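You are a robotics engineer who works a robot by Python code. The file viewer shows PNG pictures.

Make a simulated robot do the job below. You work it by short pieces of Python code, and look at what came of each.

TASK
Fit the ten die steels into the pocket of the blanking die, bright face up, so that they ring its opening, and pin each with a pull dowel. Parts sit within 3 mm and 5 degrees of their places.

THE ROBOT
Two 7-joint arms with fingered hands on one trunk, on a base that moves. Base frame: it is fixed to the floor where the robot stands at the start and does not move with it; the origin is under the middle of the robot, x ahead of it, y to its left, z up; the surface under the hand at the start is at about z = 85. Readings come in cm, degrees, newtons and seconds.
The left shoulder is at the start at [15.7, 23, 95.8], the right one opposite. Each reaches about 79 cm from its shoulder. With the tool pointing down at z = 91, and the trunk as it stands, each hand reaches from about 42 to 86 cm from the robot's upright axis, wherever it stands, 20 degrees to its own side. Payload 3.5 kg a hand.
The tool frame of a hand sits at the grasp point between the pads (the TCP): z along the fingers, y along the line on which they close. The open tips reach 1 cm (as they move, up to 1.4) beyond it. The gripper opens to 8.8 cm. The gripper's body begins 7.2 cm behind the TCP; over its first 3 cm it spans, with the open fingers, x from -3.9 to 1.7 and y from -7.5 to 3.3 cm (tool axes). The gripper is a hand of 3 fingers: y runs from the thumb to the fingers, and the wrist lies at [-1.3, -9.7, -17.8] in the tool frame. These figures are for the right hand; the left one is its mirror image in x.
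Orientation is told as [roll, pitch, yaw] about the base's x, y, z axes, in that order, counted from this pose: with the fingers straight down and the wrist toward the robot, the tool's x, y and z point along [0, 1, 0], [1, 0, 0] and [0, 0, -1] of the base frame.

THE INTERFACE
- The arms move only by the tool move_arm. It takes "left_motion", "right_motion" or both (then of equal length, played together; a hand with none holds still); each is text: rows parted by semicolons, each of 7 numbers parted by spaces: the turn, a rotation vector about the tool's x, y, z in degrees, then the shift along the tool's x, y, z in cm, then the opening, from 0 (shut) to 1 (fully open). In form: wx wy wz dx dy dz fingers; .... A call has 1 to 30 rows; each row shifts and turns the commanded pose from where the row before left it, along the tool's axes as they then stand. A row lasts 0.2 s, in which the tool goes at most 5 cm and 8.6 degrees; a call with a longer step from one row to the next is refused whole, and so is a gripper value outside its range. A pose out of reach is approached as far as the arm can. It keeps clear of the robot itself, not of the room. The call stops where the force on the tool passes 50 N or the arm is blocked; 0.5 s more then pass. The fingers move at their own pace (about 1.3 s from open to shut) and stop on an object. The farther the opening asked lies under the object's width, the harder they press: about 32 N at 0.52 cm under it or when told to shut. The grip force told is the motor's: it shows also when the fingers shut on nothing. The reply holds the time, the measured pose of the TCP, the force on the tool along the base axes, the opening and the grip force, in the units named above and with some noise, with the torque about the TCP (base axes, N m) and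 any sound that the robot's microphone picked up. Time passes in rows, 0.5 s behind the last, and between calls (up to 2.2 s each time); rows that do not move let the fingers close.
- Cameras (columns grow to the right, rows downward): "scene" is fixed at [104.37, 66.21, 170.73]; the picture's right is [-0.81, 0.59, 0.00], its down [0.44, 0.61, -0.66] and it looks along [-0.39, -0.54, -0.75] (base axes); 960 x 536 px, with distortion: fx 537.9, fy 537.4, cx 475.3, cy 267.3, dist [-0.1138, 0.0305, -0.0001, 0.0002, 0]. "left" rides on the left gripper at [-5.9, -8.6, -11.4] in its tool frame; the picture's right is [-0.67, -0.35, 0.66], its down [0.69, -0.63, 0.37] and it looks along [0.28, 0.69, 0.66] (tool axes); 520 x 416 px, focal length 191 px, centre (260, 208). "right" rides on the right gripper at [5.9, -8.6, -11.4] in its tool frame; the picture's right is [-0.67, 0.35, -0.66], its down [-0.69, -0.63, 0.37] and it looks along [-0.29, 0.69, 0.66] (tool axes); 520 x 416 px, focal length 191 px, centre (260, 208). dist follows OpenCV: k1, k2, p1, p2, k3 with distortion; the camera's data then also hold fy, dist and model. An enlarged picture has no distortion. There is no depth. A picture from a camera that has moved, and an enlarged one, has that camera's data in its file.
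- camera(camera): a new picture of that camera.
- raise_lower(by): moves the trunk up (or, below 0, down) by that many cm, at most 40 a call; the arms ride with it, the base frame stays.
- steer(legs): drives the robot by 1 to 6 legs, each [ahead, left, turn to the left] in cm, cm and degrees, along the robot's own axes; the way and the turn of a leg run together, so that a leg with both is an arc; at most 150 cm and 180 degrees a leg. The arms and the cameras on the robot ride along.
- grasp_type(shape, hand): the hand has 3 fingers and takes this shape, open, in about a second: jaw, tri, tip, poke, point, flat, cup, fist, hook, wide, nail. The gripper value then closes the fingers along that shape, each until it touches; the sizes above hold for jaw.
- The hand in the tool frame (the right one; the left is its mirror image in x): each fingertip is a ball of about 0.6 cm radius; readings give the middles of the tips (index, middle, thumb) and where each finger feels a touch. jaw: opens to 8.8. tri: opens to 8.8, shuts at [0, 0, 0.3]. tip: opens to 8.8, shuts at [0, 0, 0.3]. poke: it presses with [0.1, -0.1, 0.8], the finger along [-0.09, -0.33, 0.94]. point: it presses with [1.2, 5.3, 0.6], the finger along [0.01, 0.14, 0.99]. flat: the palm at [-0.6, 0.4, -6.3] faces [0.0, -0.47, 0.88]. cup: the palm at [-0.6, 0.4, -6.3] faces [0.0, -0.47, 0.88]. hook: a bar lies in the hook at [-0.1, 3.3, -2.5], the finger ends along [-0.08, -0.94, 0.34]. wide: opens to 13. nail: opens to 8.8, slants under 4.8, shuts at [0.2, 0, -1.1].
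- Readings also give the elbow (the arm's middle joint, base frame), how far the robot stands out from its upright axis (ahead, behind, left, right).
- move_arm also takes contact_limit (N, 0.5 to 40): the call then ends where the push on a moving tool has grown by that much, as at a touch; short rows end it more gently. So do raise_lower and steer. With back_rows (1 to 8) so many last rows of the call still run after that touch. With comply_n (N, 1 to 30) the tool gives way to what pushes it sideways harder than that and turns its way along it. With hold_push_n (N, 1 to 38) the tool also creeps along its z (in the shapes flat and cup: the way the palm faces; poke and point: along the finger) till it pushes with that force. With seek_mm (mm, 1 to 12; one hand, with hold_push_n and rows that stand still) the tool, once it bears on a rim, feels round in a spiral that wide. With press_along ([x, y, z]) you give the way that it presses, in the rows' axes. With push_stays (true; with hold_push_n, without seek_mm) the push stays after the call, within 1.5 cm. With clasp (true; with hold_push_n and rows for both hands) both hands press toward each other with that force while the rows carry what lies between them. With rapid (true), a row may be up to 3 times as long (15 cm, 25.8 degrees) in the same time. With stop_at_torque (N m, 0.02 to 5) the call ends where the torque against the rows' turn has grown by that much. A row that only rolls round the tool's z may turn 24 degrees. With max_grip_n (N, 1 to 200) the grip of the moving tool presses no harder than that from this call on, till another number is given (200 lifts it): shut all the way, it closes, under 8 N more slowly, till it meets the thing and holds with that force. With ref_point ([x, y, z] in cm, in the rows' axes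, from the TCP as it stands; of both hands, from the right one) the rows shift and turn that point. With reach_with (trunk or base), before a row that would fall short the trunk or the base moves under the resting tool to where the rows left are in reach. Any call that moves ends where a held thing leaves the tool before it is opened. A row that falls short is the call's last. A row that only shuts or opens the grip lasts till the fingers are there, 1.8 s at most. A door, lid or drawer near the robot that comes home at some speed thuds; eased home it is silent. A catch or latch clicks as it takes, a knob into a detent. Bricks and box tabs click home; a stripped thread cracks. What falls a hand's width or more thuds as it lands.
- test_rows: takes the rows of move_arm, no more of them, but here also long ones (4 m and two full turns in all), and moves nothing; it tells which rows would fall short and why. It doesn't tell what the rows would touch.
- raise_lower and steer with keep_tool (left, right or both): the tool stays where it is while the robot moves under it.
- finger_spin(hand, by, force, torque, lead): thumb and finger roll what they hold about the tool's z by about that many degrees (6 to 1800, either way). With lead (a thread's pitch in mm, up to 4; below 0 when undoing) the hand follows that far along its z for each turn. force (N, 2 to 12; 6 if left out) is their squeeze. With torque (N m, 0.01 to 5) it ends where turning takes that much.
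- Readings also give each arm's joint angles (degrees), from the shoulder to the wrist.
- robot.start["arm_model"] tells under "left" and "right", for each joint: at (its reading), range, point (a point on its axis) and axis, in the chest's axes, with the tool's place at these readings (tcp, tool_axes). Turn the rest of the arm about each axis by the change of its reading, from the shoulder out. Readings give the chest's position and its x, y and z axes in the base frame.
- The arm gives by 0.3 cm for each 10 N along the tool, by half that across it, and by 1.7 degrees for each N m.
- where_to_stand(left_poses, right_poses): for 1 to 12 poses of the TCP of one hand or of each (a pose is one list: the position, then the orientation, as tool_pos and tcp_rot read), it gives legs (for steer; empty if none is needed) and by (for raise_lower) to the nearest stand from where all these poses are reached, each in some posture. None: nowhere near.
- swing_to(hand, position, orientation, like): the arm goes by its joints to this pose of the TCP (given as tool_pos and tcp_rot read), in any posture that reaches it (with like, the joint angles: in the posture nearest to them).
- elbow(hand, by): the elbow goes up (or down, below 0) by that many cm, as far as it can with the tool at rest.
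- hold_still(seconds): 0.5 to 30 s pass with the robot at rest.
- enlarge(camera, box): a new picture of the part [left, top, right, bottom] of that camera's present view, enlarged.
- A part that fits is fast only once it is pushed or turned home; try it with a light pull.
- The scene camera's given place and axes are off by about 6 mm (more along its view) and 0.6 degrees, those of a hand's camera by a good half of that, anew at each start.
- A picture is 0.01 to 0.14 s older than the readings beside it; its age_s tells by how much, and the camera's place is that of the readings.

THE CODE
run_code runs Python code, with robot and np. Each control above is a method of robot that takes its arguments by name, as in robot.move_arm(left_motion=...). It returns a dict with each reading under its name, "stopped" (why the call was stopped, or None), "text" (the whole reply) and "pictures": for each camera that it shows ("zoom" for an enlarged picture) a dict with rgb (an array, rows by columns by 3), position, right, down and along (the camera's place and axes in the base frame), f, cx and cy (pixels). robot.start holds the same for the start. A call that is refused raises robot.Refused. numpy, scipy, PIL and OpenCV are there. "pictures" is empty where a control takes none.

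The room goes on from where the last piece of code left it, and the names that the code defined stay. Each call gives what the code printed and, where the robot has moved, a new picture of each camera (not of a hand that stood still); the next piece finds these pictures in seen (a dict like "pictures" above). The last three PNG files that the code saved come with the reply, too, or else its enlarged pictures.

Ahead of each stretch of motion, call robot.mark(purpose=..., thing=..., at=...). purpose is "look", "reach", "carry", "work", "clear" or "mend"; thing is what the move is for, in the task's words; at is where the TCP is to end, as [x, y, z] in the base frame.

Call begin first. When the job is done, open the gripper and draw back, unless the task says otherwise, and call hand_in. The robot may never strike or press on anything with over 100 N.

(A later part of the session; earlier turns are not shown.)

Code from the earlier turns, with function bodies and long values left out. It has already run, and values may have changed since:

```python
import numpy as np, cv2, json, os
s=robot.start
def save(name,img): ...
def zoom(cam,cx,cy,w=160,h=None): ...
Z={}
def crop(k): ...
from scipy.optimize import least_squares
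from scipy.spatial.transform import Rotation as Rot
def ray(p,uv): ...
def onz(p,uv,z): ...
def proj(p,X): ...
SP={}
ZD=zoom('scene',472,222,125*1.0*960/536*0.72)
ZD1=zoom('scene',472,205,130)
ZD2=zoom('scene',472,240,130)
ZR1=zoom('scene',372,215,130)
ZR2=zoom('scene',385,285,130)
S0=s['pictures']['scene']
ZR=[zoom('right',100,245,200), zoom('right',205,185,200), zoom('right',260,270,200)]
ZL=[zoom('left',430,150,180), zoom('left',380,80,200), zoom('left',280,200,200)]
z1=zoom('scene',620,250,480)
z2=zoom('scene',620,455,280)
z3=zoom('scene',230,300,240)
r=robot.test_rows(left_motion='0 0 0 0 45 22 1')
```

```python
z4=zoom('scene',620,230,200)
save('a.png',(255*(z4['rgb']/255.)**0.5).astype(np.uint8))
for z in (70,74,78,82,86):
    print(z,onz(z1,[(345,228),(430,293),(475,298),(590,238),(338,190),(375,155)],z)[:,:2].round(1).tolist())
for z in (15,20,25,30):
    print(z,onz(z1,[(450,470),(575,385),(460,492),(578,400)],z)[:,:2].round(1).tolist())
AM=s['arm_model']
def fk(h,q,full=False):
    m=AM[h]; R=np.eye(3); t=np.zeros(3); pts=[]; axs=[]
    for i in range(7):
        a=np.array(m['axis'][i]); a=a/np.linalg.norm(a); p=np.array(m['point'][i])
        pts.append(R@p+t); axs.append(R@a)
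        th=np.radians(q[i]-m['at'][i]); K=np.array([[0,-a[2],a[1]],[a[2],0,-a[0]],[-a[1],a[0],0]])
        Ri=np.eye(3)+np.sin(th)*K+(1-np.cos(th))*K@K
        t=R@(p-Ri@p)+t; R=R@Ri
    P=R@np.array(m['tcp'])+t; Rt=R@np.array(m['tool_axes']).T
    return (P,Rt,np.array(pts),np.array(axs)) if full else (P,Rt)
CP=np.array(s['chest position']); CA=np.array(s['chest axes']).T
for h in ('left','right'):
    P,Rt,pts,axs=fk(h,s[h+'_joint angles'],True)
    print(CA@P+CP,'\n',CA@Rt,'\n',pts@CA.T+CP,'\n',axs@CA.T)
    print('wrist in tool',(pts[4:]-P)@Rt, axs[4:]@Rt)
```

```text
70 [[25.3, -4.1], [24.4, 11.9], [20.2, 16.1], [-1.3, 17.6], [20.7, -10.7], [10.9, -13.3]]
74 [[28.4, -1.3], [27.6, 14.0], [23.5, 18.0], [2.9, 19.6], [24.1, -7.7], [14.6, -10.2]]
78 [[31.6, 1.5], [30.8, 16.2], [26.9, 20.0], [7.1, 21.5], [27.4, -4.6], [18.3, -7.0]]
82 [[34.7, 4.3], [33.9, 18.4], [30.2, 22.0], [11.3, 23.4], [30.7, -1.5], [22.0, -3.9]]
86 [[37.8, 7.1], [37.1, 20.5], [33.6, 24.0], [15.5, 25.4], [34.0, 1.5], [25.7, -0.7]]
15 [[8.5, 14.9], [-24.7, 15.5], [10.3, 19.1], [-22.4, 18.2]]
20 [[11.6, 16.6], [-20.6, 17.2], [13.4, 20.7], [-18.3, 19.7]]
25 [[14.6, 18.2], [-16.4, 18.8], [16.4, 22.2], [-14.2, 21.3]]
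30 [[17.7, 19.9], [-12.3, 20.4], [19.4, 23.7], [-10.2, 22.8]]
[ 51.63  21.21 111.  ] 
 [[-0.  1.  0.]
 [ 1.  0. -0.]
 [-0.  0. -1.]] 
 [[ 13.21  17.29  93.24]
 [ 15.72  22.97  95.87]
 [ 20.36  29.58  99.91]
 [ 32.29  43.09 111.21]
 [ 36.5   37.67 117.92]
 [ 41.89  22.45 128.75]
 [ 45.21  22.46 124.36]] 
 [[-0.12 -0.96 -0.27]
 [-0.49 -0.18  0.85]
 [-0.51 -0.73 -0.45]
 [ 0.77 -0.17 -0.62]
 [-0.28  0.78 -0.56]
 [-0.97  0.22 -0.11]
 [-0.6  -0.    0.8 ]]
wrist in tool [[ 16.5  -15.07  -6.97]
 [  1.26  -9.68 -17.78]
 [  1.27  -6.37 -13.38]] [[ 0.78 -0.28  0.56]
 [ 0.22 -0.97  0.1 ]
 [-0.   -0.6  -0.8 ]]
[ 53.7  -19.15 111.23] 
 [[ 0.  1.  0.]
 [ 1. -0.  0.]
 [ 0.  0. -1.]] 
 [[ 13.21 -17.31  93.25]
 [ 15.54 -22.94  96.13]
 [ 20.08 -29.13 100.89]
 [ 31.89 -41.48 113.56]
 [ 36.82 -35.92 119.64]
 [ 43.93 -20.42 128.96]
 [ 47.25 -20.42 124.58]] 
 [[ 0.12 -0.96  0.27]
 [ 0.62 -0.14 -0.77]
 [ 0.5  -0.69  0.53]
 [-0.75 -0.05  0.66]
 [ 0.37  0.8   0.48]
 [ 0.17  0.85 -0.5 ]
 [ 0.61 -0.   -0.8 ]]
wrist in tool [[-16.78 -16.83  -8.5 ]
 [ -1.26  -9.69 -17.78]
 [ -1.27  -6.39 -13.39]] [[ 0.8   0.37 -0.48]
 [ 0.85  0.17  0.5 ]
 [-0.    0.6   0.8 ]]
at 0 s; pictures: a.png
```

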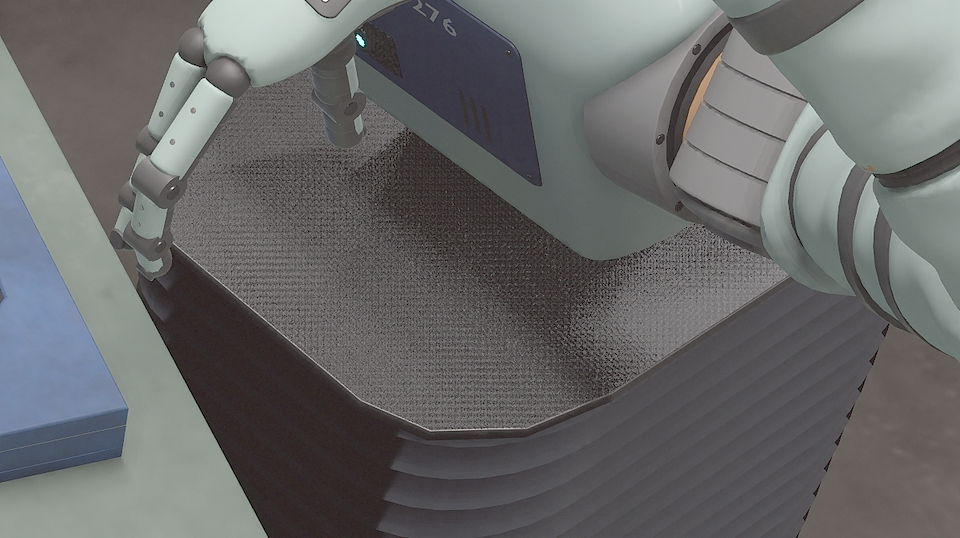

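```python
rim1={0:(114,288),1:(261,128),2:(403,98),3:(593,114),4:(752,269),5:(843,492)}
flo1={0:(116,313),1:(264,153),2:(404,126),3:(591,142),4:(750,298)}
inn1={0:(252,332),1:(347,225),2:(412,212),3:(516,221),4:(628,338),5:(688,504),9:(280,490)}
bot1={1:(350,275),2:(413,263),3:(514,272),4:(622,384)}
hol1={0:(270,228),1:(351,180),2:(497,177),3:(589,219),4:(734,440),9:(202,443)}
rim2={9:(139,246),8:(307,385),7:(508,431),6:(712,418),5:(843,234)}
inn2={9:(278,230),8:(389,319),7:(526,349),6:(616,344),5:(689,246)}
hol2={9:(201,185),8:(253,284),7:(452,387),6:(573,398),5:(733,294),4:(735,181)}
def height(p,lo,hi,z0):
    B=onz(p,lo,z0)[0]; q=least_squares(lambda h:(proj(p,B+[0,0,h[0]])[0]-hi),[2]); return q.x[0]
print([height(ZD1,bot1[i],inn1[i],85) for i in bot1])
print([height(ZD1,flo1[i],rim1[i],87.3) for i in flo1])
zf=87.3; zr=88.5
O=np.array([onz(ZD1,rim1[i],zr)[0,:2] if i in rim1 else onz(ZD2,rim2[i],zr)[0,:2] for i in range(10)])
I=np.array([onz(ZD1,inn1[i],zf)[0,:2] if i in inn1 else onz(ZD2,inn2[i],zf)[0,:2] for i in range(10)])
Hh=np.array([onz(ZD1,hol1[i],zf)[0,:2] if i in hol1 else onz(ZD2,hol2[i],zf)[0,:2] for i in range(10)])
for i in range(10):
    j=(i+1)%10; e=O[j]-O[i]; L=np.linalg.norm(e); t=e/L; n=np.array([-t[1],t[0]])
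    f=lambda P:((P-O[i])@t,(P-O[i])@n)
    print(i,'L %.2f ang %.1f'%(L,np.degrees(np.arctan2(t[1],t[0]))),np.array(f(I[i])),np.array(f(I[j])),'hole',np.array(f(Hh[i])),O[i])
print()
for k in SP:
    T=onz(Z[k],SP[k]['top'],88.1)[:,:2]; H=onz(Z[k],SP[k]['hole'],88.1)[0,:2]
    e=np.roll(T,-1,0)-T; Ls=np.linalg.norm(e,axis=1); u=e/Ls[:,None]
    par=[abs(np.cross(np.r_[u[a],0],np.r_[u[a+2],0])[2]) for a in (0,1)]; a=int(np.argmin(par)); a=a if Ls[a]>Ls[a+2] else a+2
    t=u[a]; n=np.array([-t[1],t[0]]); f=lambda P:np.array(((P-T[a])@t,(P-T[a])@n))
    SP[k]['a']=a
    print(k,'L %.2f ang %.1f'%(Ls[a],np.degrees(np.arctan2(t[1],t[0]))),f(T[(a+3)%4]),f(T[(a+2)%4]),'hole',f(H),T.mean(0))
z5=zoom('scene',560,495,140)
save('a.png',(255*(z5['rgb']/255.)**0.5).astype(np.uint8))
```

```text
[np.float64(2.1369751419840757), np.float64(2.1772542797109296), np.float64(2.177904050513537), np.float64(1.9755139635065515)]
[np.float64(1.0469677929505035), np.float64(1.0535185552195787), np.float64(1.1751761093284612), np.float64(1.176310949134388), np.float64(1.2164964149008612)]
0 L 8.69 ang -155.0 [ 1.45 -4.03] [ 7.16 -4.07] hole [ 5.85 -2.  ] [ 60.86 -14.34]
1 L 4.77 ang 162.3 [ 1.63 -4.03] [ 3.78 -4.08] hole [ 2.38 -1.99] [ 52.98 -18.02]
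2 L 6.19 ang 136.6 [ 0.87 -4.11] [ 4.22 -4.11] hole [ 3.34 -2.07] [ 48.43 -16.57]
3 L 8.85 ang 87.0 [ 1.85 -4.16] [ 8.29 -4.23] hole [ 3.03 -2.16] [ 43.94 -12.32]
4 L 9.99 ang 67.2 [ 0.91 -4.16] [ 8.3  -4.21] hole [ 5.99 -2.16] [44.4  -3.49]
5 L 8.36 ang 24.6 [ 1.6  -4.24] [ 6.17 -4.21] hole [ 2.72 -2.19] [48.27  5.72]
6 L 5.74 ang -31.0 [ 2.24 -4.19] [ 4.85 -4.21] hole [ 3.69 -2.18] [55.87  9.2 ]
7 L 5.94 ang -53.1 [ 0.76 -4.24] [ 4.92 -4.21] hole [ 2.35 -2.18] [60.79  6.24]
8 L 7.50 ang -83.3 [ 1.23 -4.15] [ 6.12 -4.13] hole [ 5.   -2.16] [64.36  1.49]
9 L 9.46 ang -117.6 [ 1.19 -4.19] [ 8.17 -4.08] hole [ 3.51 -2.08] [65.24 -5.95]

A L 9.50 ang -30.1 [ 1.25 -3.92] [ 8.09 -3.93] hole [ 3.42 -2.01] [ 34.97 -40.08]
B L 5.68 ang 126.6 [ 0.67 -4.  ] [ 4.56 -3.97] hole [ 2.08 -1.93] [ 64.79 -50.73]
C L 9.65 ang 23.1 [ 0.78 -3.98] [ 8.32 -4.02] hole [ 5.87 -2.14] [ 79.87 -33.87]
D L 5.98 ang -120.6 [ 0.91 -4.08] [ 4.12 -4.05] hole [ 3.37 -2.  ] [100.52 -19.68]
E L 8.68 ang 100.7 [ 1.42 -4.12] [ 7.05 -4.  ] hole [ 5.68 -2.04] [106.27  -8.  ]
F L 4.50 ang 85.6 [ 1.64 -4.12] [ 3.61 -4.06] hole [ 2.19 -2.05] [91.45 -5.42]
G L 7.39 ang 34.2 [ 1.12 -4.1 ] [ 6.19 -4.1 ] hole [ 4.94 -2.08] [94.45 16.43]
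H L 8.22 ang -125.9 [ 1.56 -4.08] [ 6.06 -4.09] hole [ 2.67 -2.05] [69.81 29.37]
I L 8.97 ang -167.8 [ 1.92 -4.09] [ 8.24 -4.11] hole [ 3.07 -2.02] [75.99 41.46]
J L 5.64 ang -168.4 [ 2.22 -4.08] [ 4.85 -4.12] hole [ 3.61 -2.03] [66.56 47.94]
at 0 s; pictures: a.png
```

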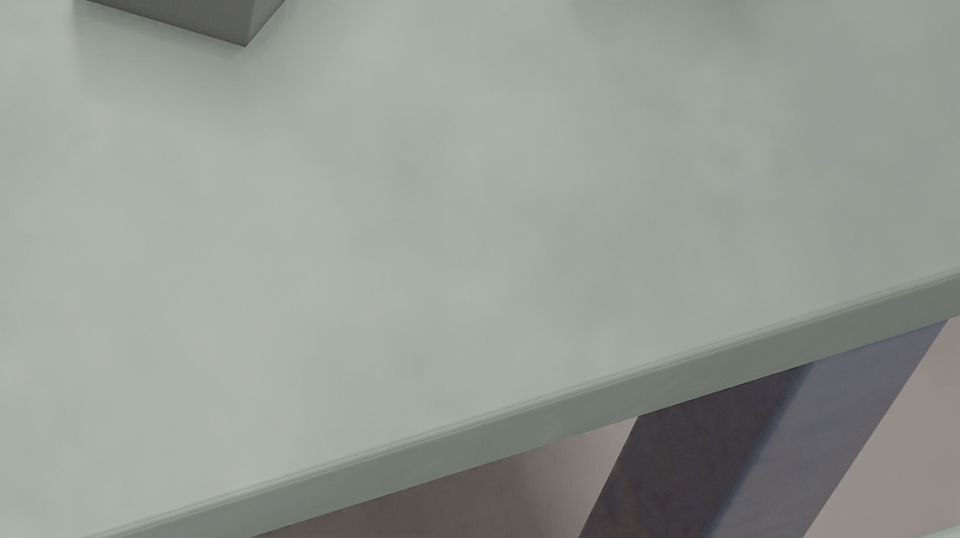

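```python
z6=zoom('scene',600,180,160)
save('a.png',(255*(z6['rgb']/255.)**0.6).astype(np.uint8))
q=least_squares(lambda p:np.r_[proj(z1,p)[0]-(483,140),proj(z1,p*[1,-1,1])[0]-(372,72)],[20,8,95]); print(q.x,q.fun, (q.x-CP)@CA)
for y in (9,11,13,15):
    d=ray(z4,(600,258))[0]; P=z4['position']+d*(y-z4['position'][1])/d[1]; print(P,(P-CP)@CA)
for uv in [(520,55),(540,185)]:
    d=ray(z4,uv)[0]; P=z4['position']+d*(q.x[1]-z4['position'][1])/d[1]; print('panel',P,(P-CP)@CA)
TU=np.array([np.cos(np.radians(-20)),np.sin(np.radians(-20))]); TV=np.array([-TU[1],TU[0]])
uv=lambda P:np.c_[np.atleast_2d(P)[:,:2]@TU,np.atleast_2d(P)[:,:2]@TV]
print('corner',uv(onz(z2,(657,346),85)))
for z in (82,75,70,65,60,55):
    print(z,uv(onz(z5,[(638,416),(812,363),(948,320)],z)).round(1).tolist())
```

```text
[18.71  9.42 91.31] [-2.24  3.18  2.42 -3.45] [9.31 9.42 0.52]
[ 4.71  9.   68.75] [  6.05   9.   -25.83]
[ 8.19 11.   72.32] [  7.72  11.   -21.13]
[11.68 13.   75.88] [  9.39  13.   -16.43]
[15.16 15.   79.45] [ 11.06  15.   -11.74]
panel [18.85  9.42 91.09] [9.53 9.42 0.38]
panel [13.74  9.42 79.67] [  9.67   9.42 -12.13]
corner [[35.78 78.29]]
82 [[51.7, 78.5], [47.1, 78.5], [43.3, 78.5]]
75 [[49.9, 76.9], [44.8, 77.0], [40.8, 77.0]]
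70 [[48.5, 75.8], [43.2, 75.9], [39.0, 75.9]]
65 [[47.2, 74.8], [41.6, 74.8], [37.2, 74.8]]
60 [[45.8, 73.7], [40.0, 73.7], [35.4, 73.7]]
55 [[44.5, 72.6], [38.4, 72.6], [33.6, 72.6]]
at 0 s; pictures: a.png
```

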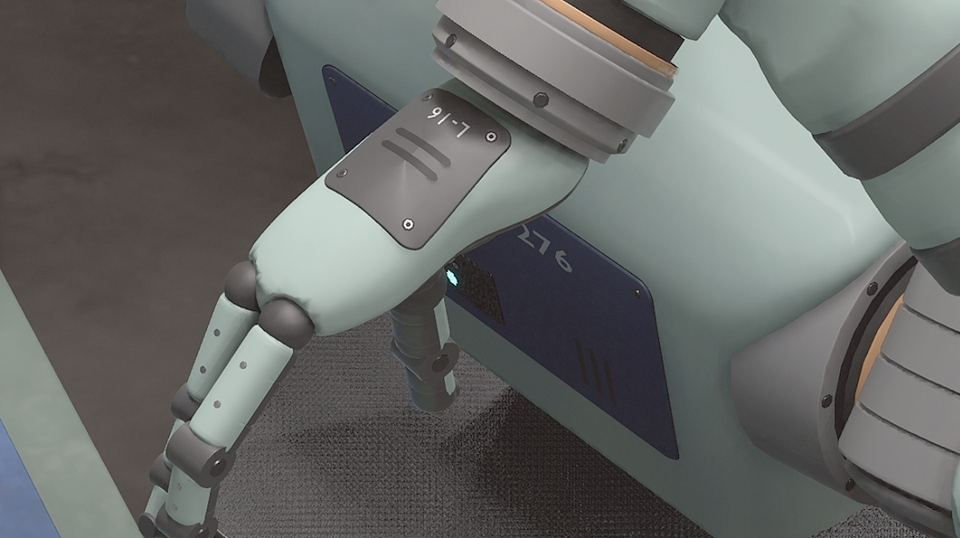

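```python
R0=np.array([[0,1,0],[1,0,0],[0,0,-1.]])
def Rz(a): return Rot.from_euler('z',a,degrees=True).as_matrix()
def Rtool(rpy): return Rot.from_euler('xyz',rpy,degrees=True).as_matrix()@R0
def Ryaw(a): return Rz(a)@R0
RNG={h:np.array(AM[h]['range']) for h in AM}
def chest(base):
    Rb=Rz(base[2]); return Rb@CP+[base[0],base[1],0], Rb@CA
def ik(h,P,R,q0,cp,ca,it=60,wn=0.3,qref=None):
    Pc=ca.T@(np.array(P)-cp); Rc=ca.T@R; q=np.array(q0,float); lo,hi=RNG[h][:,0]+1,RNG[h][:,1]-1
    mid=RNG[h].mean(1); half=(RNG[h][:,1]-RNG[h][:,0])/2
    for k in range(it):
        p,r,pts,axs=fk(h,q,True)
        e=np.r_[Pc-p,20*Rot.from_matrix(Rc@r.T).as_rotvec()]
        J=np.vstack([np.cross(axs,p-pts).T,20*axs.T])
        Ji=J.T@np.linalg.inv(J@J.T+1.0*np.eye(6))
        dq=Ji@e
        if k<it-8 and wn>0:
            x=(q-mid)/half; g=-wn*x**7
            dq=dq+(np.eye(7)-np.linalg.pinv(J)@J)@g
        m=np.abs(dq).max()
        if m>0.3: dq*=0.3/m
        q=np.clip(q+np.degrees(dq),lo,hi)
        if np.linalg.norm(e)<0.01 and (wn==0 or m<1e-3): break
    p,r=fk(h,q); err=np.linalg.norm(np.r_[Pc-p,20*Rot.from_matrix(Rc@r.T).as_rotvec()])
    return q,err
def margin(h,q): return np.minimum(q-RNG[h][:,0],RNG[h][:,1]-q).min()
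def tb(u,v): return u*TU+v*TV
base=(*tb(0,15),-20); cp,ca=chest(base)
for h in ('left','right'):
    P=np.r_[tb(53,15),90]
    q0,e=ik(h,P,Ryaw(-20),s[h+'_joint angles'],cp,ca)
    for sg in (1,-1):
        q=q0
        for a in range(0,330,20):
            q,e=ik(h,P,Ryaw(-20+sg*a),q,cp,ca,it=30)
            el=ca@fk(h,q,True)[2][3]+cp
            print(h,sg*a,q.round(0),'err %.1f'%e,'elbow z %.0f'%el[2])
            if e>0.5: break
```

```text
left 0 [ 137.   49.  -81.  113.  113. -106.  129.] err 0.0 elbow z 109
left 20 [ 149.   43.  -95.  108.  123. -108.  147.] err 0.0 elbow z 114
left 40 [ 158.   35. -107.  100.  137. -107.  160.] err 0.0 elbow z 117
left 60 [ 165.   26. -118.   90.  154. -108.  169.] err 0.0 elbow z 118
left 80 [ 169.   16. -131.   78.  163. -113.  171.] err 6.0 elbow z 118
left 0 [ 137.   49.  -81.  113.  113. -106.  129.] err 0.0 elbow z 109
left -20 [127.  53. -71. 116. 106. -98. 104.] err 0.0 elbow z 105
left -40 [118.  55. -63. 114. 106. -89.  76.] err 0.0 elbow z 102
left -60 [112.  55. -56. 110. 114. -85.  48.] err 0.0 elbow z 99
left -80 [107.  51. -49. 103. 125. -90.  24.] err 0.0 elbow z 97
left -100 [ 103.   44.  -42.   94.  138. -103.    7.] err 0.0 elbow z 94
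left -120 [ 105.   39.  -42.   84.  151. -117.   -7.] err 0.0 elbow z 94
left -140 [ 111.   36.  -49.   74.  163. -129.  -20.] err 2.0 elbow z 96
right 0 [ 144.   49.  -90.  113. -126.   96. -113.] err 0.0 elbow z 112
right 20 [ 140.   55.  -88.  116. -122.   82. -127.] err 0.0 elbow z 111
right 40 [ 139.   60.  -88.  115. -110.   67. -147.] err 0.0 elbow z 110
right 60 [ 135.   61.  -86.  111.  -94.   60. -171.] err 1.4 elbow z 108
right 0 [ 144.   49.  -90.  113. -126.   96. -113.] err 0.0 elbow z 112
right -20 [ 148.   43.  -94.  108. -126.  108. -101.] err 0.0 elbow z 113
right -40 [ 151.   36.  -98.  100. -123.  118.  -92.] err 0.0 elbow z 114
right -60 [ 153.   30. -103.   90. -117.  126.  -85.] err 0.0 elbow z 114
right -80 [ 155.   25. -109.   80. -110.  133.  -78.] err 0.0 elbow z 114
right -100 [ 155.   21. -115.   70. -103.  140.  -73.] err 0.0 elbow z 114
right -120 [ 154.   18. -121.   61.  -96.  148.  -66.] err 0.0 elbow z 112
right -140 [ 151.   18. -122.   56.  -90.  153.  -54.] err 0.0 elbow z 111
right -160 [ 146.   22. -115.   54.  -84.  150.  -30.] err 0.0 elbow z 110
right -180 [ 140.   29. -103.   58.  -78.  139.    3.] err 0.0 elbow z 108
right -200 [134.  37. -91.  65. -72. 123.  36.] err 0.0 elbow z 106
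right -220 [129.  44. -82.  74. -70. 107.  66.] err 0.0 elbow z 105
right -240 [125.  50. -76.  84. -70.  91.  94.] err 0.0 elbow z 104
right -260 [125.  56. -76.  94. -73.  76. 122.] err 0.0 elbow z 104
right -280 [129.  60. -81. 103. -80.  64. 152.] err 0.0 elbow z 106
right -300 [ 106.   50.  -47.  110. -124.   95.  171.] err 1.2 elbow z 96
at 0 s; pictures: none, as the robot has not moved
```

```python
za=zoom('scene',511,372,50); zb=zoom('scene',500,232,50); zc=zoom('scene',388,295,60); zd=zoom('scene',455,192,50)
save('a.png',np.vstack([np.hstack([za['rgb'],zb['rgb']]),np.hstack([zc['rgb'],zd['rgb']])]))
```

```text
at 0 s; pictures: a.png
```

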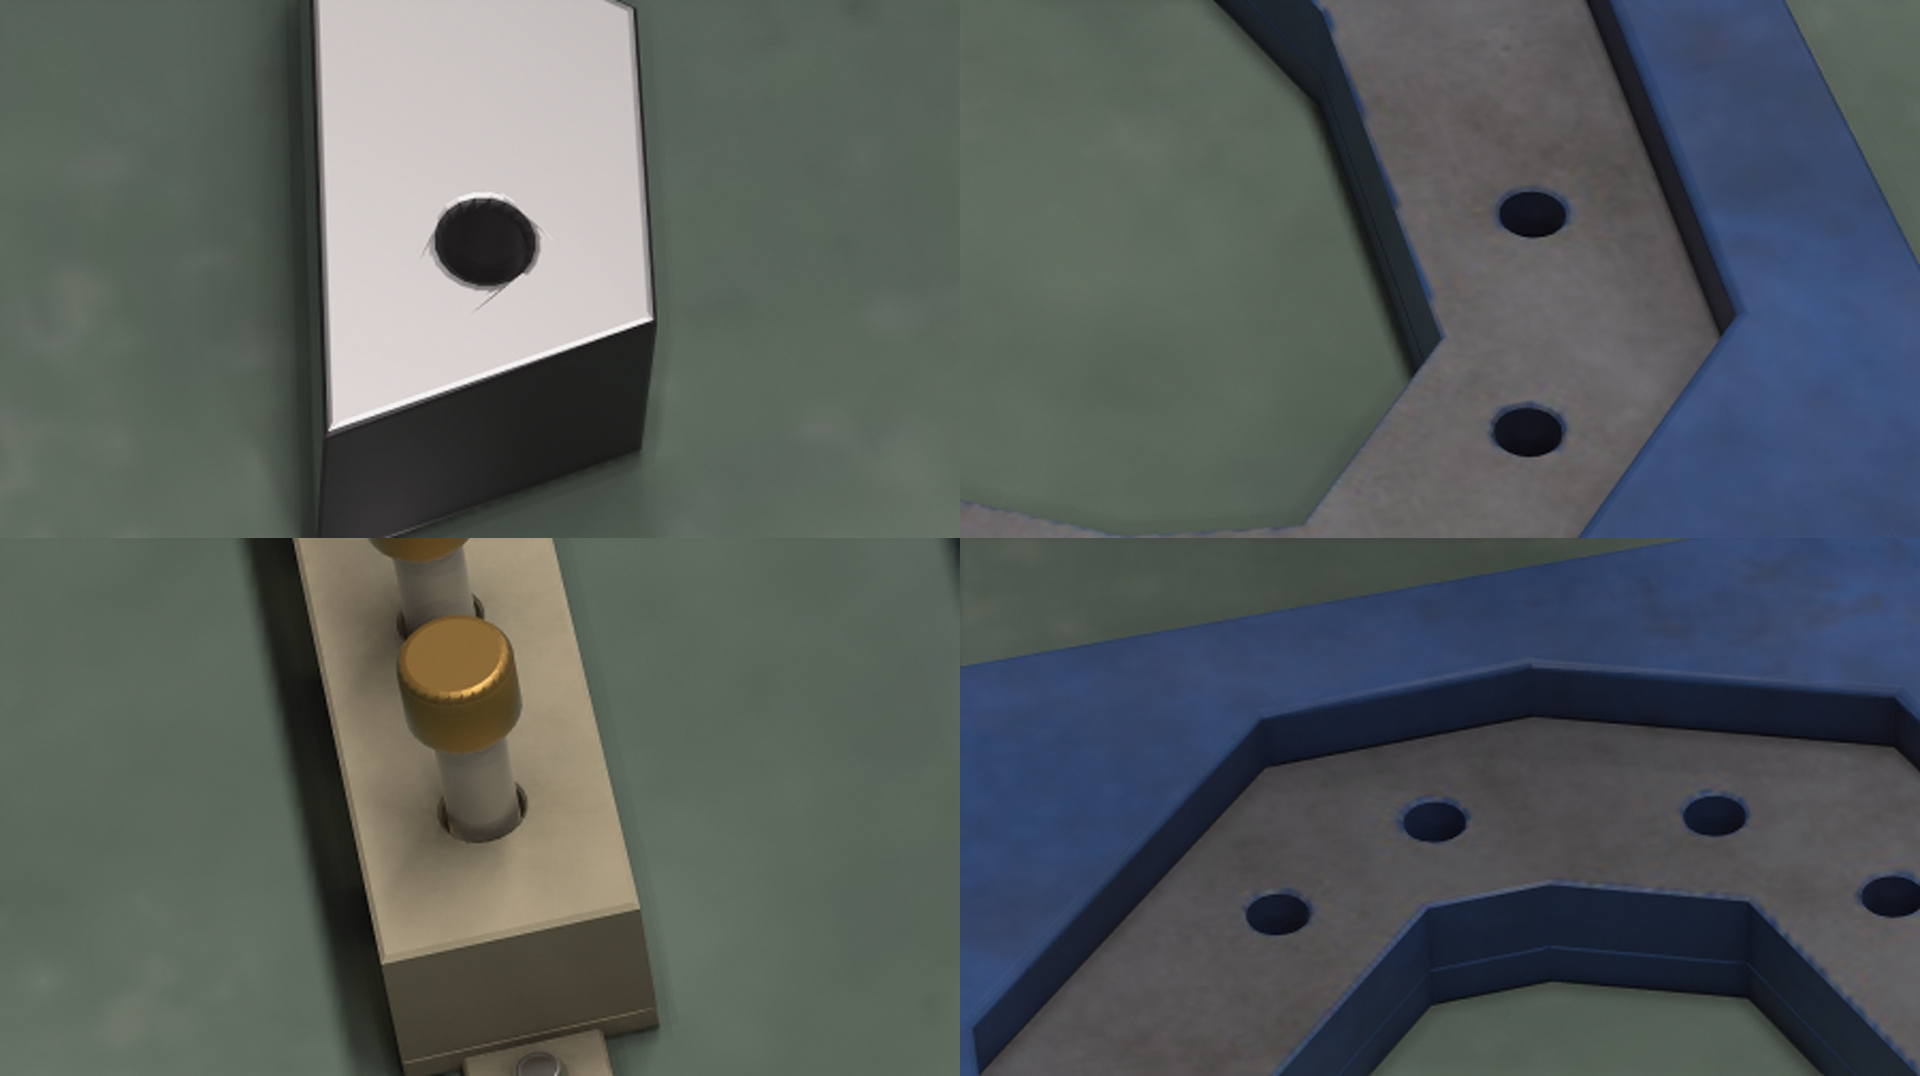

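```python
def corr(p,c):
    # c: rotvec (rad, camera axes), shift (cm, camera axes)
    Rc=np.c_[p['right'],p['down'],p['along']]; u,_,vt=np.linalg.svd(Rc); Rc=u@vt
    Rn=Rc@Rot.from_rotvec(c[:3]).as_matrix()
    q=dict(p); q['position']=p['position']+Rc@c[3:]; q['right'],q['down'],q['along']=Rn.T
    return q
obs=[]
for i,v in hol1.items(): obs.append(('scene',ZD1,'h%d'%i,v))
for i,v in hol2.items(): obs.append(('scene',ZD2,'h%d'%i,v))
for i,v in enumerate([(425,48),(441,118),(457,191),(474,267),(492,346),(510,428),(529,511)]): obs.append(('scene',ZR1,'d%d'%i,v))
for i,v in enumerate([(452,87),(472,181),(494,278)]): obs.append(('scene',ZR2,'d%d'%(7+i),v))
for k in SP: obs.append(('scene',Z[k],'s'+k,SP[k]['hole']))
X0={}
for c,p,n,v in obs: X0[n]=onz(p,v,{'h':87.3,'d':91.3,'s':88.1}[n[0]])[0]
def assoc(cam,p,pts,off,pre):
    for v in pts:
        v=np.array(v,float)-[off,0]; names=[n for n in X0 if n[0]==pre]
        d=[np.linalg.norm(proj(p,X0[n])[0]-v) for n in names]; n=names[int(np.argmin(d))]; print(cam,n,round(min(d),1),end='; '); obs.append((cam,p,n,v))
    print()
assoc('right',ZR[0],[(338,68),(382,124),(390,281),(351,338),(241,384),(147,371),(202,8)],0,'h')
assoc('left',ZL[0],[(428,77),(322,139),(247,255),(253,312),(402,380)],0,'h')
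assoc('right',ZR[1],[(693,27),(716,66),(740,105),(763,143),(785,181),(808,219),(831,257),(853,295),(875,332),(897,370)],520,'d')
assoc('right',ZR[1],[(824,73),(885,38),(945,141),(969,319)],520,'s')
assoc('right',ZR[2],[(1423,343),(1346,99)],1040,'s')
assoc('left',ZL[1],[(676,299),(719,269),(766,236),(819,198),(876,159),(941,115),(1013,63)],520,'d')
assoc('left',ZL[1],[(731,72),(600,184),(673,211)],520,'s')
assoc('left',ZL[2],[(1275,64),(1283,290)],1040,'s')
names=list(X0); ci={'scene':0,'left':1,'right':2}
def res(x):
    C=x[:18].reshape(3,6); zz=dict(zip('hds',x[18:21])); XY=dict(zip(names,x[21:].reshape(-1,2)))
    r=[proj(corr(p,C[ci[c]]),np.r_[XY[n],zz[n[0]]])[0]-v for c,p,n,v in obs]
    return np.r_[np.ravel(r),C[0,:3]/0.008,C[0,3:]/0.6,C[1:,:3].ravel()/0.005,C[1:,3:].ravel()/0.3]
x0=np.r_[np.zeros(18),87.3,91.3,88.1,np.ravel([X0[n][:2] for n in names])]
q=least_squares(res,x0); C0=q.x[:18].reshape(3,6)
print(np.degrees(C0[:,:3]),C0[:,3:],q.x[18:21],np.abs(q.fun[:-18]).max(),q.fun[:-18].std())
XY0=dict(zip(names,q.x[21:].reshape(-1,2))); zz0=q.x[18:21]
for n in names: print(n,XY0[n],XY0[n]-X0[n][:2])
```

```text
right h8 34.3; right h9 33.2; right h0 38.6; right h1 41.9; right h2 48.6; right h3 52.7; right h7 38.6; 
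left h9 47.2; left h8 38.7; left h7 33.5; left h6 36.0; left h5 50.7; 
right d8 10.2; right d7 10.0; right d6 9.7; right d5 8.6; right d4 9.0; right d3 8.6; right d2 7.9; right d1 7.7; right d0 7.7; right d0 38.1; 
right sF 15.2; right sE 12.6; right sD 14.7; right sC 17.4; 
right sB 24.5; right sC 18.1; 
left d9 25.3; left d8 28.2; left d7 30.9; left d5 31.9; left d4 35.6; left d3 38.5; left d2 40.0; 
left sD 12.4; left sE 6.9; left sF 10.7; 
left sG 3.6; left sH 4.9; 
[[ 1.19 -2.63  1.09]
 [ 0.36  3.44  0.19]
 [-0.26 -0.46 -0.26]] [[ 3.69  2.27  3.3 ]
 [-2.24  0.16 -0.01]
 [ 1.15  1.47  0.97]] [84.26 90.35 86.69] 26.96809581573791 6.491349349715894
h0 [ 54.14 -19.32] [-0.57 -4.31]
h1 [ 50.68 -19.76] [-0.64 -4.35]
h2 [ 46.68 -16.99] [-0.75 -4.22]
h3 [ 45.46 -13.4 ] [-0.79 -4.  ]
h4 [48.25 -2.12] [-0.45 -3.3 ]
h9 [ 61.18 -12.21] [-0.6  -4.12]
h8 [62.41 -7.47] [-0.39 -3.75]
h7 [60.14 -0.12] [-0.31 -3.17]
h6 [57.48  2.4 ] [-0.42 -3.03]
h5 [50.92  1.66] [-0.73 -3.2 ]
d0 [ 68.91 -29.11] [-0.1 -2.9]
d1 [ 70.37 -25.13] [ 0.17 -2.18]
d2 [ 71.71 -21.42] [ 0.3  -1.75]
d3 [ 72.94 -17.91] [ 0.32 -1.53]
d4 [ 74.13 -14.46] [ 0.32 -1.38]
d5 [ 75.32 -11.1 ] [ 0.29 -1.29]
d6 [76.27 -8.21] [ 0.08 -1.6 ]
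d7 [77.31 -5.11] [-0.12 -1.88]
d8 [78.56 -1.64] [-0.1  -1.71]
d9 [79.78  1.71] [-0.08 -1.64]
sA [ 34.03 -43.01] [ 0.2  -3.54]
sB [ 65.05 -56.51] [-0.07 -5.21]
sC [ 81.12 -37.57] [ 0.11 -4.04]
sD [100.46 -23.7 ] [ 0.23 -3.48]
sE [106.1   -9.28] [ 0.08 -2.64]
sF [91.42 -8.22] [-0.02 -2.54]
sG [95.22 15.48] [-0.29 -1.63]
sH [70.7  28.93] [ 0.14 -1.49]
sI [77.56 40.22] [-0.1  -1.58]
sJ [66.48 46.07] [ 0.34 -1.77]
at 0 s; pictures: none, as the robot has not moved
```

```python
obs=[o for o in obs if not(o[0]!='scene' and o[2][0]=='d')]
for i,v in enumerate([(693,27),(716,66),(740,105),(763,143),(785,181),(808,219),(831,257),(853,295),(875,332),(897,370)]): obs.append(('right',ZR[1],'d%d'%(9-i),np.array(v,float)-[520,0]))
for i,v in enumerate([(676,299),(719,269),(766,236),(819,198),(876,159),(941,115),(1013,63)]): obs.append(('left',ZL[1],'d%d'%(9-i),np.array(v,float)-[520,0]))
q=least_squares(res,x0); C0=q.x[:18].reshape(3,6)
print(np.degrees(C0[:,:3]),C0[:,3:],q.x[18:21],np.abs(q.fun[:-18]).max(),q.fun[:-18].std())
XY0=dict(zip(names,q.x[21:].reshape(-1,2))); zz0=q.x[18:21]
for n in names: print(n,XY0[n],XY0[n]-X0[n][:2])
for o,r in zip(obs,q.fun[:-18].reshape(-1,2)):
    if np.abs(r).max()>1.5: print(o[0],o[2],r)
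```

```text
[[ 0.6  -0.13 -0.13]
 [ 0.14  0.19 -0.21]
 [ 0.11 -0.09  0.05]] [[-0.11  0.18 -0.14]
 [ 0.18 -0.17  0.19]
 [-0.06 -0.03 -0.33]] [87.02 90.37 88.12] 1.790244570762809 0.3923829982814967
h0 [ 53.92 -17.01] [-0.79 -2.01]
h1 [ 50.47 -17.45] [-0.84 -2.04]
h2 [ 46.52 -14.8 ] [-0.91 -2.03]
h3 [ 45.32 -11.37] [-0.94 -1.96]
h4 [47.85 -0.51] [-0.85 -1.69]
h9 [61.13 -9.87] [-0.65 -1.78]
h8 [62.2  -5.41] [-0.61 -1.69]
h7 [59.81  1.5 ] [-0.65 -1.55]
h6 [57.21  3.88] [-0.7  -1.54]
h5 [50.85  3.26] [-0.8  -1.61]
d0 [ 68.17 -29.17] [-0.84 -2.95]
d1 [ 69.4  -25.76] [-0.79 -2.82]
d2 [ 70.64 -22.38] [-0.76 -2.7 ]
d3 [ 71.88 -18.99] [-0.73 -2.61]
d4 [ 73.11 -15.55] [-0.7  -2.47]
d5 [ 74.36 -12.16] [-0.66 -2.35]
d6 [75.57 -8.84] [-0.62 -2.23]
d7 [76.82 -5.37] [-0.6  -2.14]
d8 [78.08 -1.97] [-0.59 -2.03]
d9 [79.3   1.42] [-0.56 -1.93]
sA [ 32.77 -41.97] [-1.06 -2.5 ]
sB [ 64.65 -53.75] [-0.47 -2.46]
sC [ 80.78 -35.36] [-0.23 -1.82]
sD [100.2  -21.61] [-0.03 -1.38]
sE [105.99  -7.73] [-0.03 -1.09]
sF [91.29 -6.87] [-0.15 -1.2 ]
sG [95.35 16.23] [-0.16 -0.88]
sH [70.2  29.51] [-0.35 -0.91]
sI [77.36 41.02] [-0.3  -0.77]
sJ [65.76 47.04] [-0.38 -0.79]
right sD [-1.79 -0.31]
at 0 s; pictures: none, as the robot has not moved
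```

```python
from scipy.ndimage import map_coordinates, gaussian_filter, gaussian_filter1d
from matplotlib.path import Path as MPath
```

```text
Traceback (most recent call last):
  File "code14", line 2, in <module>
    from matplotlib.path import Path as MPath
ModuleNotFoundError: No module named 'matplotlib'
at 0 s; pictures: none, as the robot has not moved
```

```python
src=r'''
from scipy.ndimage import map_coordinates, gaussian_filter, gaussian_filter1d
SLOT=dict(E=0,F=1,D=2,I=3,C=4,H=5,J=6,B=7,G=8,A=9)
def inpoly(P,poly):
    P=np.atleast_2d(P); e=np.roll(poly,-1,0)-poly
    c=e[None,:,0]*(P[:,None,1]-poly[None,:,1])-e[None,:,1]*(P[:,None,0]-poly[None,:,0])
    return (c>=0).all(1)|(c<=0).all(1)
def steel_local(k,PM):
    L,t0,t1,th,nh=PM['sh'+k]; w,h,rh=PM['st']
    c=(t0+t1)/2
    # origin: middle of the top face, across from the middle of the inner edge; x along the outer edge, y outward
    top=np.array([[-c,w/2,0],[L-c,w/2,0],[t1-c,-w/2,0],[t0-c,-w/2,0]])
    H=np.array([th-c,nh,0])
    return np.vstack([top,top-[0,0,h],H,H+[rh,0,0],H+[0,rh,0]])
def pose_of(nm,PM):
    v=PM[nm]
    if len(v)==3:
        z=(PM['zt'][0] if nm[0]=='t' else PM['zd'][0])+PM['st'][1]
        a=v[2]; c,s_=np.cos(a),np.sin(a)
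        return np.array([v[0],v[1],z]),np.array([[c,-s_,0],[s_,c,0],[0,0,1]])
    return v[:3],Rot.from_euler('xyz',v[3:]).as_matrix()
def verts(obj,PM):
    if obj=='die':
        zf,zr,rh=PM['zd']; zt=PM['zt'][0]; O=PM['O'].reshape(-1,2); I=PM['I'].reshape(-1,2); H=PM['H'].reshape(-1,2)
        x,y,a,lx,ly=PM['blk']; B=np.array([[-1,-1],[-1,1],[1,1],[1,-1]])*[lx/2,ly/2]@np.array([[np.cos(a),np.sin(a)],[-np.sin(a),np.cos(a)]])+[x,y]
        f=lambda A,z:np.c_[A,np.full(len(A),z)]
        return np.vstack([f(O,zr),f(O,zf),f(I,zf),f(I,zt),f(H,zf),f(H,zf)+[rh,0,0],f(H,zf)+[0,rh,0],f(B,zr),f(B,zt)])
    p,R=pose_of(obj,PM); return steel_local(obj[1],PM)@R.T+p
def ray_prism(X,cam,V,shrink=0.03):
    # is the way from X to the camera blocked by the prism V (8 vertices)
    d=cam-X; t0=np.zeros(len(X)); t1=np.ones(len(X)); c=V[:8].mean(0)
    for f in ((0,1,2),(4,5,6),(0,1,5),(1,2,6),(2,3,7),(3,0,4)):
        n=np.cross(V[f[1]]-V[f[0]],V[f[2]]-V[f[0]]); n/=np.linalg.norm(n)
        if n@(c-V[f[0]])>0: n=-n
        a=(X-V[f[0]])@n+shrink; b=d@n; b=np.where(np.abs(b)<1e-9,1e-9,b); t=-a/b
        t0=np.where(b<0,np.maximum(t0,t),t0); t1=np.where(b>0,np.minimum(t1,t),t1)
    return t0<t1
def ray_caps(X,cam,caps):
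    hit=np.zeros(len(X),bool); d=cam-X; dd=(d*d).sum(1)
    for a,b,r in caps:
        n=max(2,int(np.linalg.norm(b-a)/(0.6*r))+1)
        for t in np.linspace(0,1,n):
            c=a+(b-a)*t; u=np.clip(((c-X)*d).sum(1)/dd,0,1)
            hit|=np.linalg.norm(X+u[:,None]*d-c,axis=1)<r
    return hit
def hand_caps(rd,cam):
    caps=[]
    for h in ('left','right'):
        P=np.array(rd[h+'_tool_pos']); R=Rtool(rd[h+'_tcp_rot']); m=-1 if h=='left' else 1
        T=lambda x,y,z:P+R@np.array([m*x,y,z])
        tips=np.array(rd[h+'_fingertips'])*[m,1,1]
        for i in (0,1):
            t=tips[i]; mid=np.array([t[0]*1.3,0.55*t[1]+2.6,-3.3]); kn=np.array([t[0]*1.4,2.3,-7.5])
            caps+=[(T(*t),T(*mid),0.95),(T(*mid),T(*kn),1.25)]
        t=tips[2]; mid=np.array([0,0.6*t[1]-2.0,-3.6]); kn=np.array([0,-3.8,-8.0])
        caps+=[(T(*t),T(*mid),1.05),(T(*mid),T(*kn),1.55)]
        caps+=[(T(-0.8,0.5,-8.5),T(-1.0,-4,-11),2.8)]
        if cam!=h:
            W=T(-1.3,-9.7,-17.8); caps+=[(T(-1.3,-6,-13),W,5.5),(W,np.array(rd[h+'_elbow']),6.5),(T(4,-8.6,-11.4),T(6.5,-8.6,-11.4),2.5)]
    return caps
def visible(X,cam,fr,PM,own=None):
    ok=np.ones(len(X),bool); zf,zr,_=PM['zd']; d=cam-X
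    VD=verts('die',PM); B=VD[70:74,:2]; O=VD[:10,:2]; I=VD[20:30,:2]
    for z,poly in ((zr,O),(zf,I),((zr+zf)/2,O)):
        t=(z-X[:,2])/d[:,2]; Q=X[:,:2]+t[:,None]*d[:,:2]
        c=B.mean(0); ci_=poly.mean(0)
        ok&=~((X[:,2]<z-0.05)&inpoly(Q,c+(B-c)*0.998)&~inpoly(Q,ci_+(poly-ci_)*(0.997 if own=='die' else 0.99)))
    for o in fr['steels']:
        ok&=~ray_prism(X,cam,verts(o,PM),0.02 if o==own else -0.06)
    ok&=~ray_caps(X,cam,fr['caps'])
    return ok
def samples(obj,V,pc,step):
    out=[]
    def seg(i,j,w=1.0,tag=0):
        a,b=V[i],V[j]
        if (a-pc['position'])@pc['along']<2 or (b-pc['position'])@pc['along']<2: return
        uvs=proj(pc,[a,b]); L=np.linalg.norm(uvs[1]-uvs[0]); n=int(min(L/step,14))
        for t in (np.arange(n)+1)/(n+1): out.append((i,j,j,1-t,t,0,-1,1,0,w,tag))
    def circ(i,j,k,n=14,w=1.0,tag=0):
        if (V[i]-pc['position'])@pc['along']<2: return
        for a in np.arange(n)*2*np.pi/n:
            c,s_=np.cos(a),np.sin(a); out.append((i,j,k,1-c-s_,c,s_,s_-c,-s_,c,w,tag))
    if obj=='die':
        for i in range(10):
            j=(i+1)%10; seg(i,j,0.4,1); seg(10+i,10+j,1,2); seg(20+i,20+j,0.7,3); seg(30+i,30+j,0.7,4); circ(40+i,50+i,60+i,tag=5)
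        for i in range(4): j=(i+1)%4; seg(70+i,70+j,0.7,6); seg(70+i,74+i,0.5,7)
    else:
        for i in range(4):
            j=(i+1)%4; seg(i,j,1,10); seg(4+i,4+j,0.6,11); seg(i,4+i,0.7,12)
        circ(8,9,10,tag=13)
    return np.array(out).reshape(-1,11)
def camof(fr,PM):
    return corr(fr['p'],PM['c_'+fr['cam']]+(PM['n%d'%fr['shot']] if 'n%d'%fr['shot'] in PM and fr['cam']!='scene' else 0))
def measure(fr,PM,win,objs=None,step=9):
    pc=camof(fr,PM); H,W=fr['p']['rgb'].shape[:2]
    if 'g' not in fr: fr['g']=[gaussian_filter(np.sqrt(fr['p']['rgb'][...,c].astype(np.float32))*16,0.7) for c in range(3)]
    M=[]
    for obj in (objs or ['die']+fr['steels']):
        if obj!='die' and obj not in fr['steels']: continue
        V=verts(obj,PM); S=samples(obj,V,pc,step)
        if not len(S): continue
        idx=S[:,:3].astype(int); X=(V[idx]*S[:,3:6,None]).sum(1); T=(V[idx]*S[:,6:9,None]).sum(1); T/=np.linalg.norm(T,axis=1)[:,None]
        u=proj(pc,X); t=proj(pc,X+0.01*T)-u; t/=np.linalg.norm(t,axis=1)[:,None]+1e-12; n=np.c_[-t[:,1],t[:,0]]
        sc=pc['f']/((X-pc['position'])@pc['along'])   # px per cm
        ok=(u[:,0]>4)&(u[:,0]<W-4)&(u[:,1]>4)&(u[:,1]<H-4)&(sc>7)
        if not ok.any(): continue
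        ok[ok]=visible(X[ok],pc['position'],fr,PM,obj)
        if not ok.any(): continue
        S,idx,u,t,n,sc=S[ok],idx[ok],u[ok],t[ok],n[ok],sc[ok]
        wpx=np.maximum(win*sc,1.8); m=int(np.ceil(wpx.max()))+2; o=np.arange(-m,m+0.01,0.25)
        G=0
        prof=[]
        for c in range(3):
            pr=0
            for a in (-1.5,0,1.5):
                Q=u[:,None,:]+o[None,:,None]*n[:,None,:]+a*t[:,None,:]-0.5
                pr=pr+map_coordinates(fr['g'][c],[Q[...,1],Q[...,0]],order=1,mode='nearest')/3
            G=G+(gaussian_filter1d(pr,2,axis=1,order=1)*4)**2
        G=np.sqrt(G); Gw=G*np.exp(-0.5*(o[None]/wpx[:,None])**2)
        pk=np.zeros_like(G,bool); pk[:,1:-1]=(G[:,1:-1]>=G[:,2:])&(G[:,1:-1]>G[:,:-2]); pk&=np.abs(o[None])<=wpx[:,None]
        Gw=Gw*pk; b=Gw.argmax(1); r=np.arange(len(b)); good=Gw[r,b]>3.0; b=np.clip(b,1,len(o)-2)
        y0,y1,y2=G[r,b-1],G[r,b],G[r,b+1]; off=o[b]+0.25*np.clip(0.5*(y0-y2)/(y0-2*y1+y2-1e-9),-1,1)
        sig=np.sqrt(0.35**2+(0.025*sc)**2)
        if good.any(): M.append(dict(fr=fr,obj=obj,idx=idx[good],co=S[good,3:6],n=n[good],u=(u+off[:,None]*n)[good],w=(S[:,9]/sig)[good],tag=S[good,10],sc=sc[good]))
    return M
def mres(m,PM,pc=None,V=None):
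    pc=pc or camof(m['fr'],PM); V=verts(m['obj'],PM) if V is None else V
    X=(V[m['idx']]*m['co'][:,:,None]).sum(1)
    return ((proj(pc,X)-m['u'])*m['n']).sum(1)
def deps(m):
    fr=m['fr']; d=['c_'+fr['cam']]+(['n%d'%fr['shot']] if fr['cam']!='scene' else [])
    if m['obj']=='die': return d+['O','I','H','blk','zd','zt']
    return d+[m['obj'],'sh'+m['obj'][1],'st','zt','zd']
def solve(M,PM,free,prior,it=3,extra=None,want_cov=False):
    off={}; n=0
    for k in free: off[k]=n; n+=len(PM[k])
    for _ in range(it):
        A=np.zeros((n,n)); b=np.zeros(n); VC={}
        def dV(obj,k):
            if (obj,k) not in VC:
                V0=verts(obj,PM); L=[]
                for i in range(len(PM[k])):
                    PM[k][i]+=1e-5; L.append((verts(obj,PM)-V0)/1e-5); PM[k][i]-=1e-5
                VC[obj,k]=np.array(L)
            return VC[obj,k]
        for m in M:
            pc=camof(m['fr'],PM); V=verts(m['obj'],PM); X=(V[m['idx']]*m['co'][:,:,None]).sum(1)
            u=proj(pc,X); r=((u-m['u'])*m['n']).sum(1)
            g=np.stack([((proj(pc,X+1e-4*e)-u)*m['n']).sum(1)/1e-4 for e in np.eye(3)],1)
            Rc=np.c_[pc['right'],pc['down'],pc['along']]; gc=g@Rc; Xc=(X-pc['position'])@Rc
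            Jc=np.c_[np.cross(gc,Xc),-gc]
            cols=[];Js=[]
            for k in deps(m):
                if k not in off: continue
                if k[0:2]=='c_' or k[0]=='n': J=Jc
                else:
                    D=dV(m['obj'],k); J=np.einsum('psa,sa->sp',(D[:,m['idx']]*m['co'][None,:,:,None]).sum(2),g)
                Js.append(J); cols+=list(range(off[k],off[k]+len(PM[k])))
            if not Js: continue
            J=np.hstack(Js); w=m['w']**2/(1+(r*m['w']/1.5)**2)*0.3
            A[np.ix_(cols,cols)]+=J.T@(J*w[:,None]); b[cols]+=J.T@(w*r)
        for k in free:
            sl=np.arange(off[k],off[k]+len(PM[k]))
            if k in prior: mu,sg=prior[k]; A[sl,sl]+=1/np.asarray(sg,float)**2*np.ones(len(sl)); b[sl]+=(PM[k]-mu)/np.asarray(sg,float)**2
            else: A[sl,sl]+=4.0
        for fn,ks in (extra or []):
            r=fn(PM); cols=[];J=[]
            for k in ks:
                if k not in off: continue
                for i in range(len(PM[k])):
                    PM[k][i]+=1e-5; J.append((fn(PM)-r)/1e-5); PM[k][i]-=1e-5; cols.append(off[k]+i)
            if cols: J=np.array(J).T; A[np.ix_(cols,cols)]+=J.T@J; b[cols]+=J.T@r
        dx=-np.linalg.solve(A,b)
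        for k in free: PM[k]=PM[k]+dx[off[k]:off[k]+len(PM[k])]
    sd=np.sqrt(np.diag(np.linalg.inv(A)))
    return {k:sd[off[k]:off[k]+len(PM[k])] for k in free}
def overlay(fr,PM,M=None,scale=1,objs=None):
    pc=camof(fr,PM); im=cv2.resize(fr['p']['rgb'],None,fx=scale,fy=scale,interpolation=cv2.INTER_CUBIC)
    im=(255*(im/255.)**0.75).astype(np.uint8)
    for obj in (objs or ['die']+fr['steels']):
        V=verts(obj,PM); S=samples(obj,V,pc,2)
        if not len(S): continue
        X=(V[S[:,:3].astype(int)]*S[:,3:6,None]).sum(1); ok=visible(X,pc['position'],fr,PM,obj)
        for u in proj(pc,X[ok]):
            if np.abs(u).max()<5000: cv2.circle(im,tuple(((u*scale-0.5)*16).astype(int).tolist()),18,(255,0,0),-1,cv2.LINE_AA,4)
    return im
'''
open('lib1.py','w').write(src); exec(src)
PM={'c_scene':C0[0].copy(),'c_left':C0[1].copy(),'c_right':C0[2].copy(),'zt':np.array([85.0]),'zd':np.array([87.05,88.2,0.6]),'st':np.array([4.05,3.05,0.68])}
cs=lambda p:corr(p,C0[0])
PM['O']=np.ravel([onz(cs(ZD1),rim1[i],88.2)[0,:2] if i in rim1 else onz(cs(ZD2),rim2[i],88.2)[0,:2] for i in range(10)])
PM['I']=np.ravel([onz(cs(ZD1),inn1[i],87.05)[0,:2] if i in inn1 else onz(cs(ZD2),inn2[i],87.05)[0,:2] for i in range(10)])
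PM['H']=np.ravel([XY0['h%d'%i] for i in range(10)])
ZD0=robot.enlarge(camera='scene',box=[390,160,560,300])['pictures']['zoom']
Bc=onz(cs(ZD0),[(191,101),(581,33),(757,380),(300,477)],88.2)[:,:2]; print(Bc)
e=(Bc[0]-Bc[1]+Bc[3]-Bc[2])/2; PM['blk']=np.r_[Bc.mean(0),np.arctan2(e[1],e[0]),np.linalg.norm(e),np.linalg.norm(Bc[2]-Bc[1])]
for k in SP:
    T=onz(cs(Z[k]),SP[k]['top'],88.05)[:,:2]; H=onz(cs(Z[k]),SP[k]['hole'],88.05)[0,:2]; a=SP[k]['a']; T=np.roll(T,-a,0)
    e=T[1]-T[0]; L=np.linalg.norm(e); t=e/L; n=np.array([-t[1],t[0]]); t0=(T[3]-T[0])@t; t1=(T[2]-T[0])@t
    PM['sh'+k]=np.array([L,t0,t1,(H-T[0])@t,0]); c=T[0]+t*(t0+t1)/2-n*2.02
    PM['t'+k]=np.r_[c,np.arctan2(t[1],t[0])]
ST={k:'t'+k for k in SP}
DOW={i:np.r_[XY0['d%d'%i],zz0[1]] for i in range(10)}
FR=[]; nshot=[0]
def dow_caps(): return [(v+[0,0,0.1],v-[0,0,0.3],1.15) for v in DOW.values()]+[(v,v-[0,0,3.5],0.7) for v in DOW.values()]
def addframe(p,cam,rd,shot):
    fr=dict(p=p,cam=cam,shot=shot,steels=list(ST.values()),caps=hand_caps(rd,cam)+dow_caps(),rd=rd); FR.append(fr)
    if cam!='scene' and 'n%d'%shot not in PM: PM['n%d'%shot]=np.zeros(6)
    return fr
for p in list(Z.values())+[ZD1,ZD2,ZD0]: addframe(p,'scene',s,0)
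for p in ZL+[zoom('left',450,220,140),zoom('left',260,230,100)]: addframe(p,'left',s,1)
for p in ZR+[zoom('right',70,200,140),zoom('right',100,310,160),zoom('right',165,70,110),zoom('right',240,140,110),zoom('right',290,280,150)]: addframe(p,'right',s,2)
nshot[0]=3
def priors():
    pr={'c_scene':(np.zeros(6),[.008]*3+[.5,.5,.8]),'c_left':(np.zeros(6),[.005]*3+[.3]*3),'c_right':(np.zeros(6),[.005]*3+[.3]*3),'zt':([85.],0.5)}
    for k in PM:
        if k[0]=='n': pr[k]=(np.zeros(6),[.0012]*3+[.04]*3)
    return pr
import time
t0=time.time()
for win in (0.25,0.15,0.1,0.08):
    M=sum([measure(fr,PM,win) for fr in FR],[])
    sd=solve(M,PM,list(PM),priors(),it=2)
    r=np.concatenate([mres(m,PM)/m['sc'] for m in M]); print(win,len(r),np.median(np.abs(r)),time.time()-t0)
def report():
    for k in ('c_scene','c_left','c_right'): print(k,np.degrees(PM[k][:3]),PM[k][3:],'sd',np.degrees(sd[k][:3]),sd[k][3:])
    print('zt',PM['zt'],sd['zt'],'zd',PM['zd'],'st',PM['st'],'blk',PM['blk'],sd['blk'])
def slots():
    O=PM['O'].reshape(-1,2); I=PM['I'].reshape(-1,2); Hh=PM['H'].reshape(-1,2)
    for k,i in SLOT.items():
        j=(i+1)%10; e=O[j]-O[i]; L=np.linalg.norm(e); t=e/L; n=np.array([-t[1],t[0]]); f=lambda P:np.array(((P-O[i])@t,(P-O[i])@n))
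        ei=I[j]-I[i]
        print(k,i,'L %.2f ang %.1f %.1f'%(L,np.degrees(np.arctan2(t[1],t[0])),np.degrees(np.arctan2(ei[1],ei[0]))),f(I[i]),f(I[j]),'hole',f(Hh[i]),'| steel',PM['sh'+k])
report(); slots()
save('a.png',np.vstack([overlay(FR[10],PM),overlay(FR[11],PM)])); save('b.png',np.vstack([np.hstack([overlay(FR[i],PM) for i in (13,14,15)]),np.hstack([overlay(FR[i],PM) for i in (18,19,20)])]))
```

```text
[[ 60.51 -26.11]
 [ 36.42 -17.27]
 [ 47.4   12.83]
 [ 71.54   4.06]]
0.25 5028 0.01920614067936419 2.4586939811706543
0.15 5061 0.016799788284427224 3.2942392826080322
0.1 5054 0.016707637420485828 4.0649309158325195
0.08 5045 0.016610755637787158 4.837703704833984
c_scene [ 0.58 -0.08 -0.24] [-0.15  0.07 -0.2 ] sd [0.02 0.08 0.09] [0.2  0.14 0.3 ]
c_left [ 0.06  0.33 -0.29] [ 0.1  -0.21  0.22] sd [0.1  0.09 0.1 ] [0.14 0.11 0.14]
c_right [ 0.08 -0.13  0.03] [-0.11 -0.04 -0.34] sd [0.1  0.08 0.1 ] [0.13 0.1  0.13]
zt [84.89] [0.18] zd [87.04 88.2   0.53] st [4.09 3.14 0.6 ] blk [53.86 -6.68 -0.35 25.7  32.05] [0.07 0.07 0.   0.07 0.09]
E 0 L 8.99 ang -154.9 -154.9 [ 1.47 -4.25] [ 7.31 -4.25] hole [ 5.92 -2.17] | steel [ 8.76  1.41  7.06  5.76 -0.  ]
F 1 L 4.74 ang 161.1 161.2 [ 1.74 -4.22] [ 3.82 -4.22] hole [ 2.42 -2.16] | steel [ 4.55  1.72  3.64  2.29 -0.02]
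D 2 L 6.23 ang 137.0 137.0 [ 0.89 -4.23] [ 4.29 -4.23] hole [ 3.44 -2.15] | steel [6.05 0.95 4.18 3.38 0.01]
I 3 L 9.16 ang 87.2 86.9 [ 1.98 -4.21] [ 8.51 -4.25] hole [ 3.2  -2.15] | steel [9.   1.96 8.32 3.1  0.02]
C 4 L 10.10 ang 67.0 67.0 [ 0.85 -4.21] [ 8.49 -4.22] hole [ 6.11 -2.15] | steel [ 9.9   0.76  8.39  6.   -0.03]
H 5 L 8.57 ang 25.0 25.1 [ 1.62 -4.22] [ 6.33 -4.21] hole [ 2.83 -2.12] | steel [8.26 1.55 6.06 2.64 0.01]
J 6 L 5.76 ang -30.9 -31.7 [ 2.24 -4.21] [ 4.96 -4.24] hole [ 3.67 -2.15] | steel [5.64 2.27 4.9  3.64 0.02]
B 7 L 6.02 ang -52.9 -53.0 [ 0.84 -4.23] [ 4.84 -4.24] hole [ 2.33 -2.14] | steel [5.71 0.68 4.56 2.12 0.02]
G 8 L 7.61 ang -83.1 -83.1 [ 1.11 -4.26] [ 6.31 -4.26] hole [ 5.03 -2.17] | steel [ 7.44  1.12  6.23  4.99 -0.  ]
A 9 L 9.81 ang -117.0 -117.0 [ 1.3  -4.26] [ 8.35 -4.26] hole [ 3.52 -2.16] | steel [ 9.69  1.3   8.15  3.44 -0.03]
at 0 s; pictures: a.png, b.png
```

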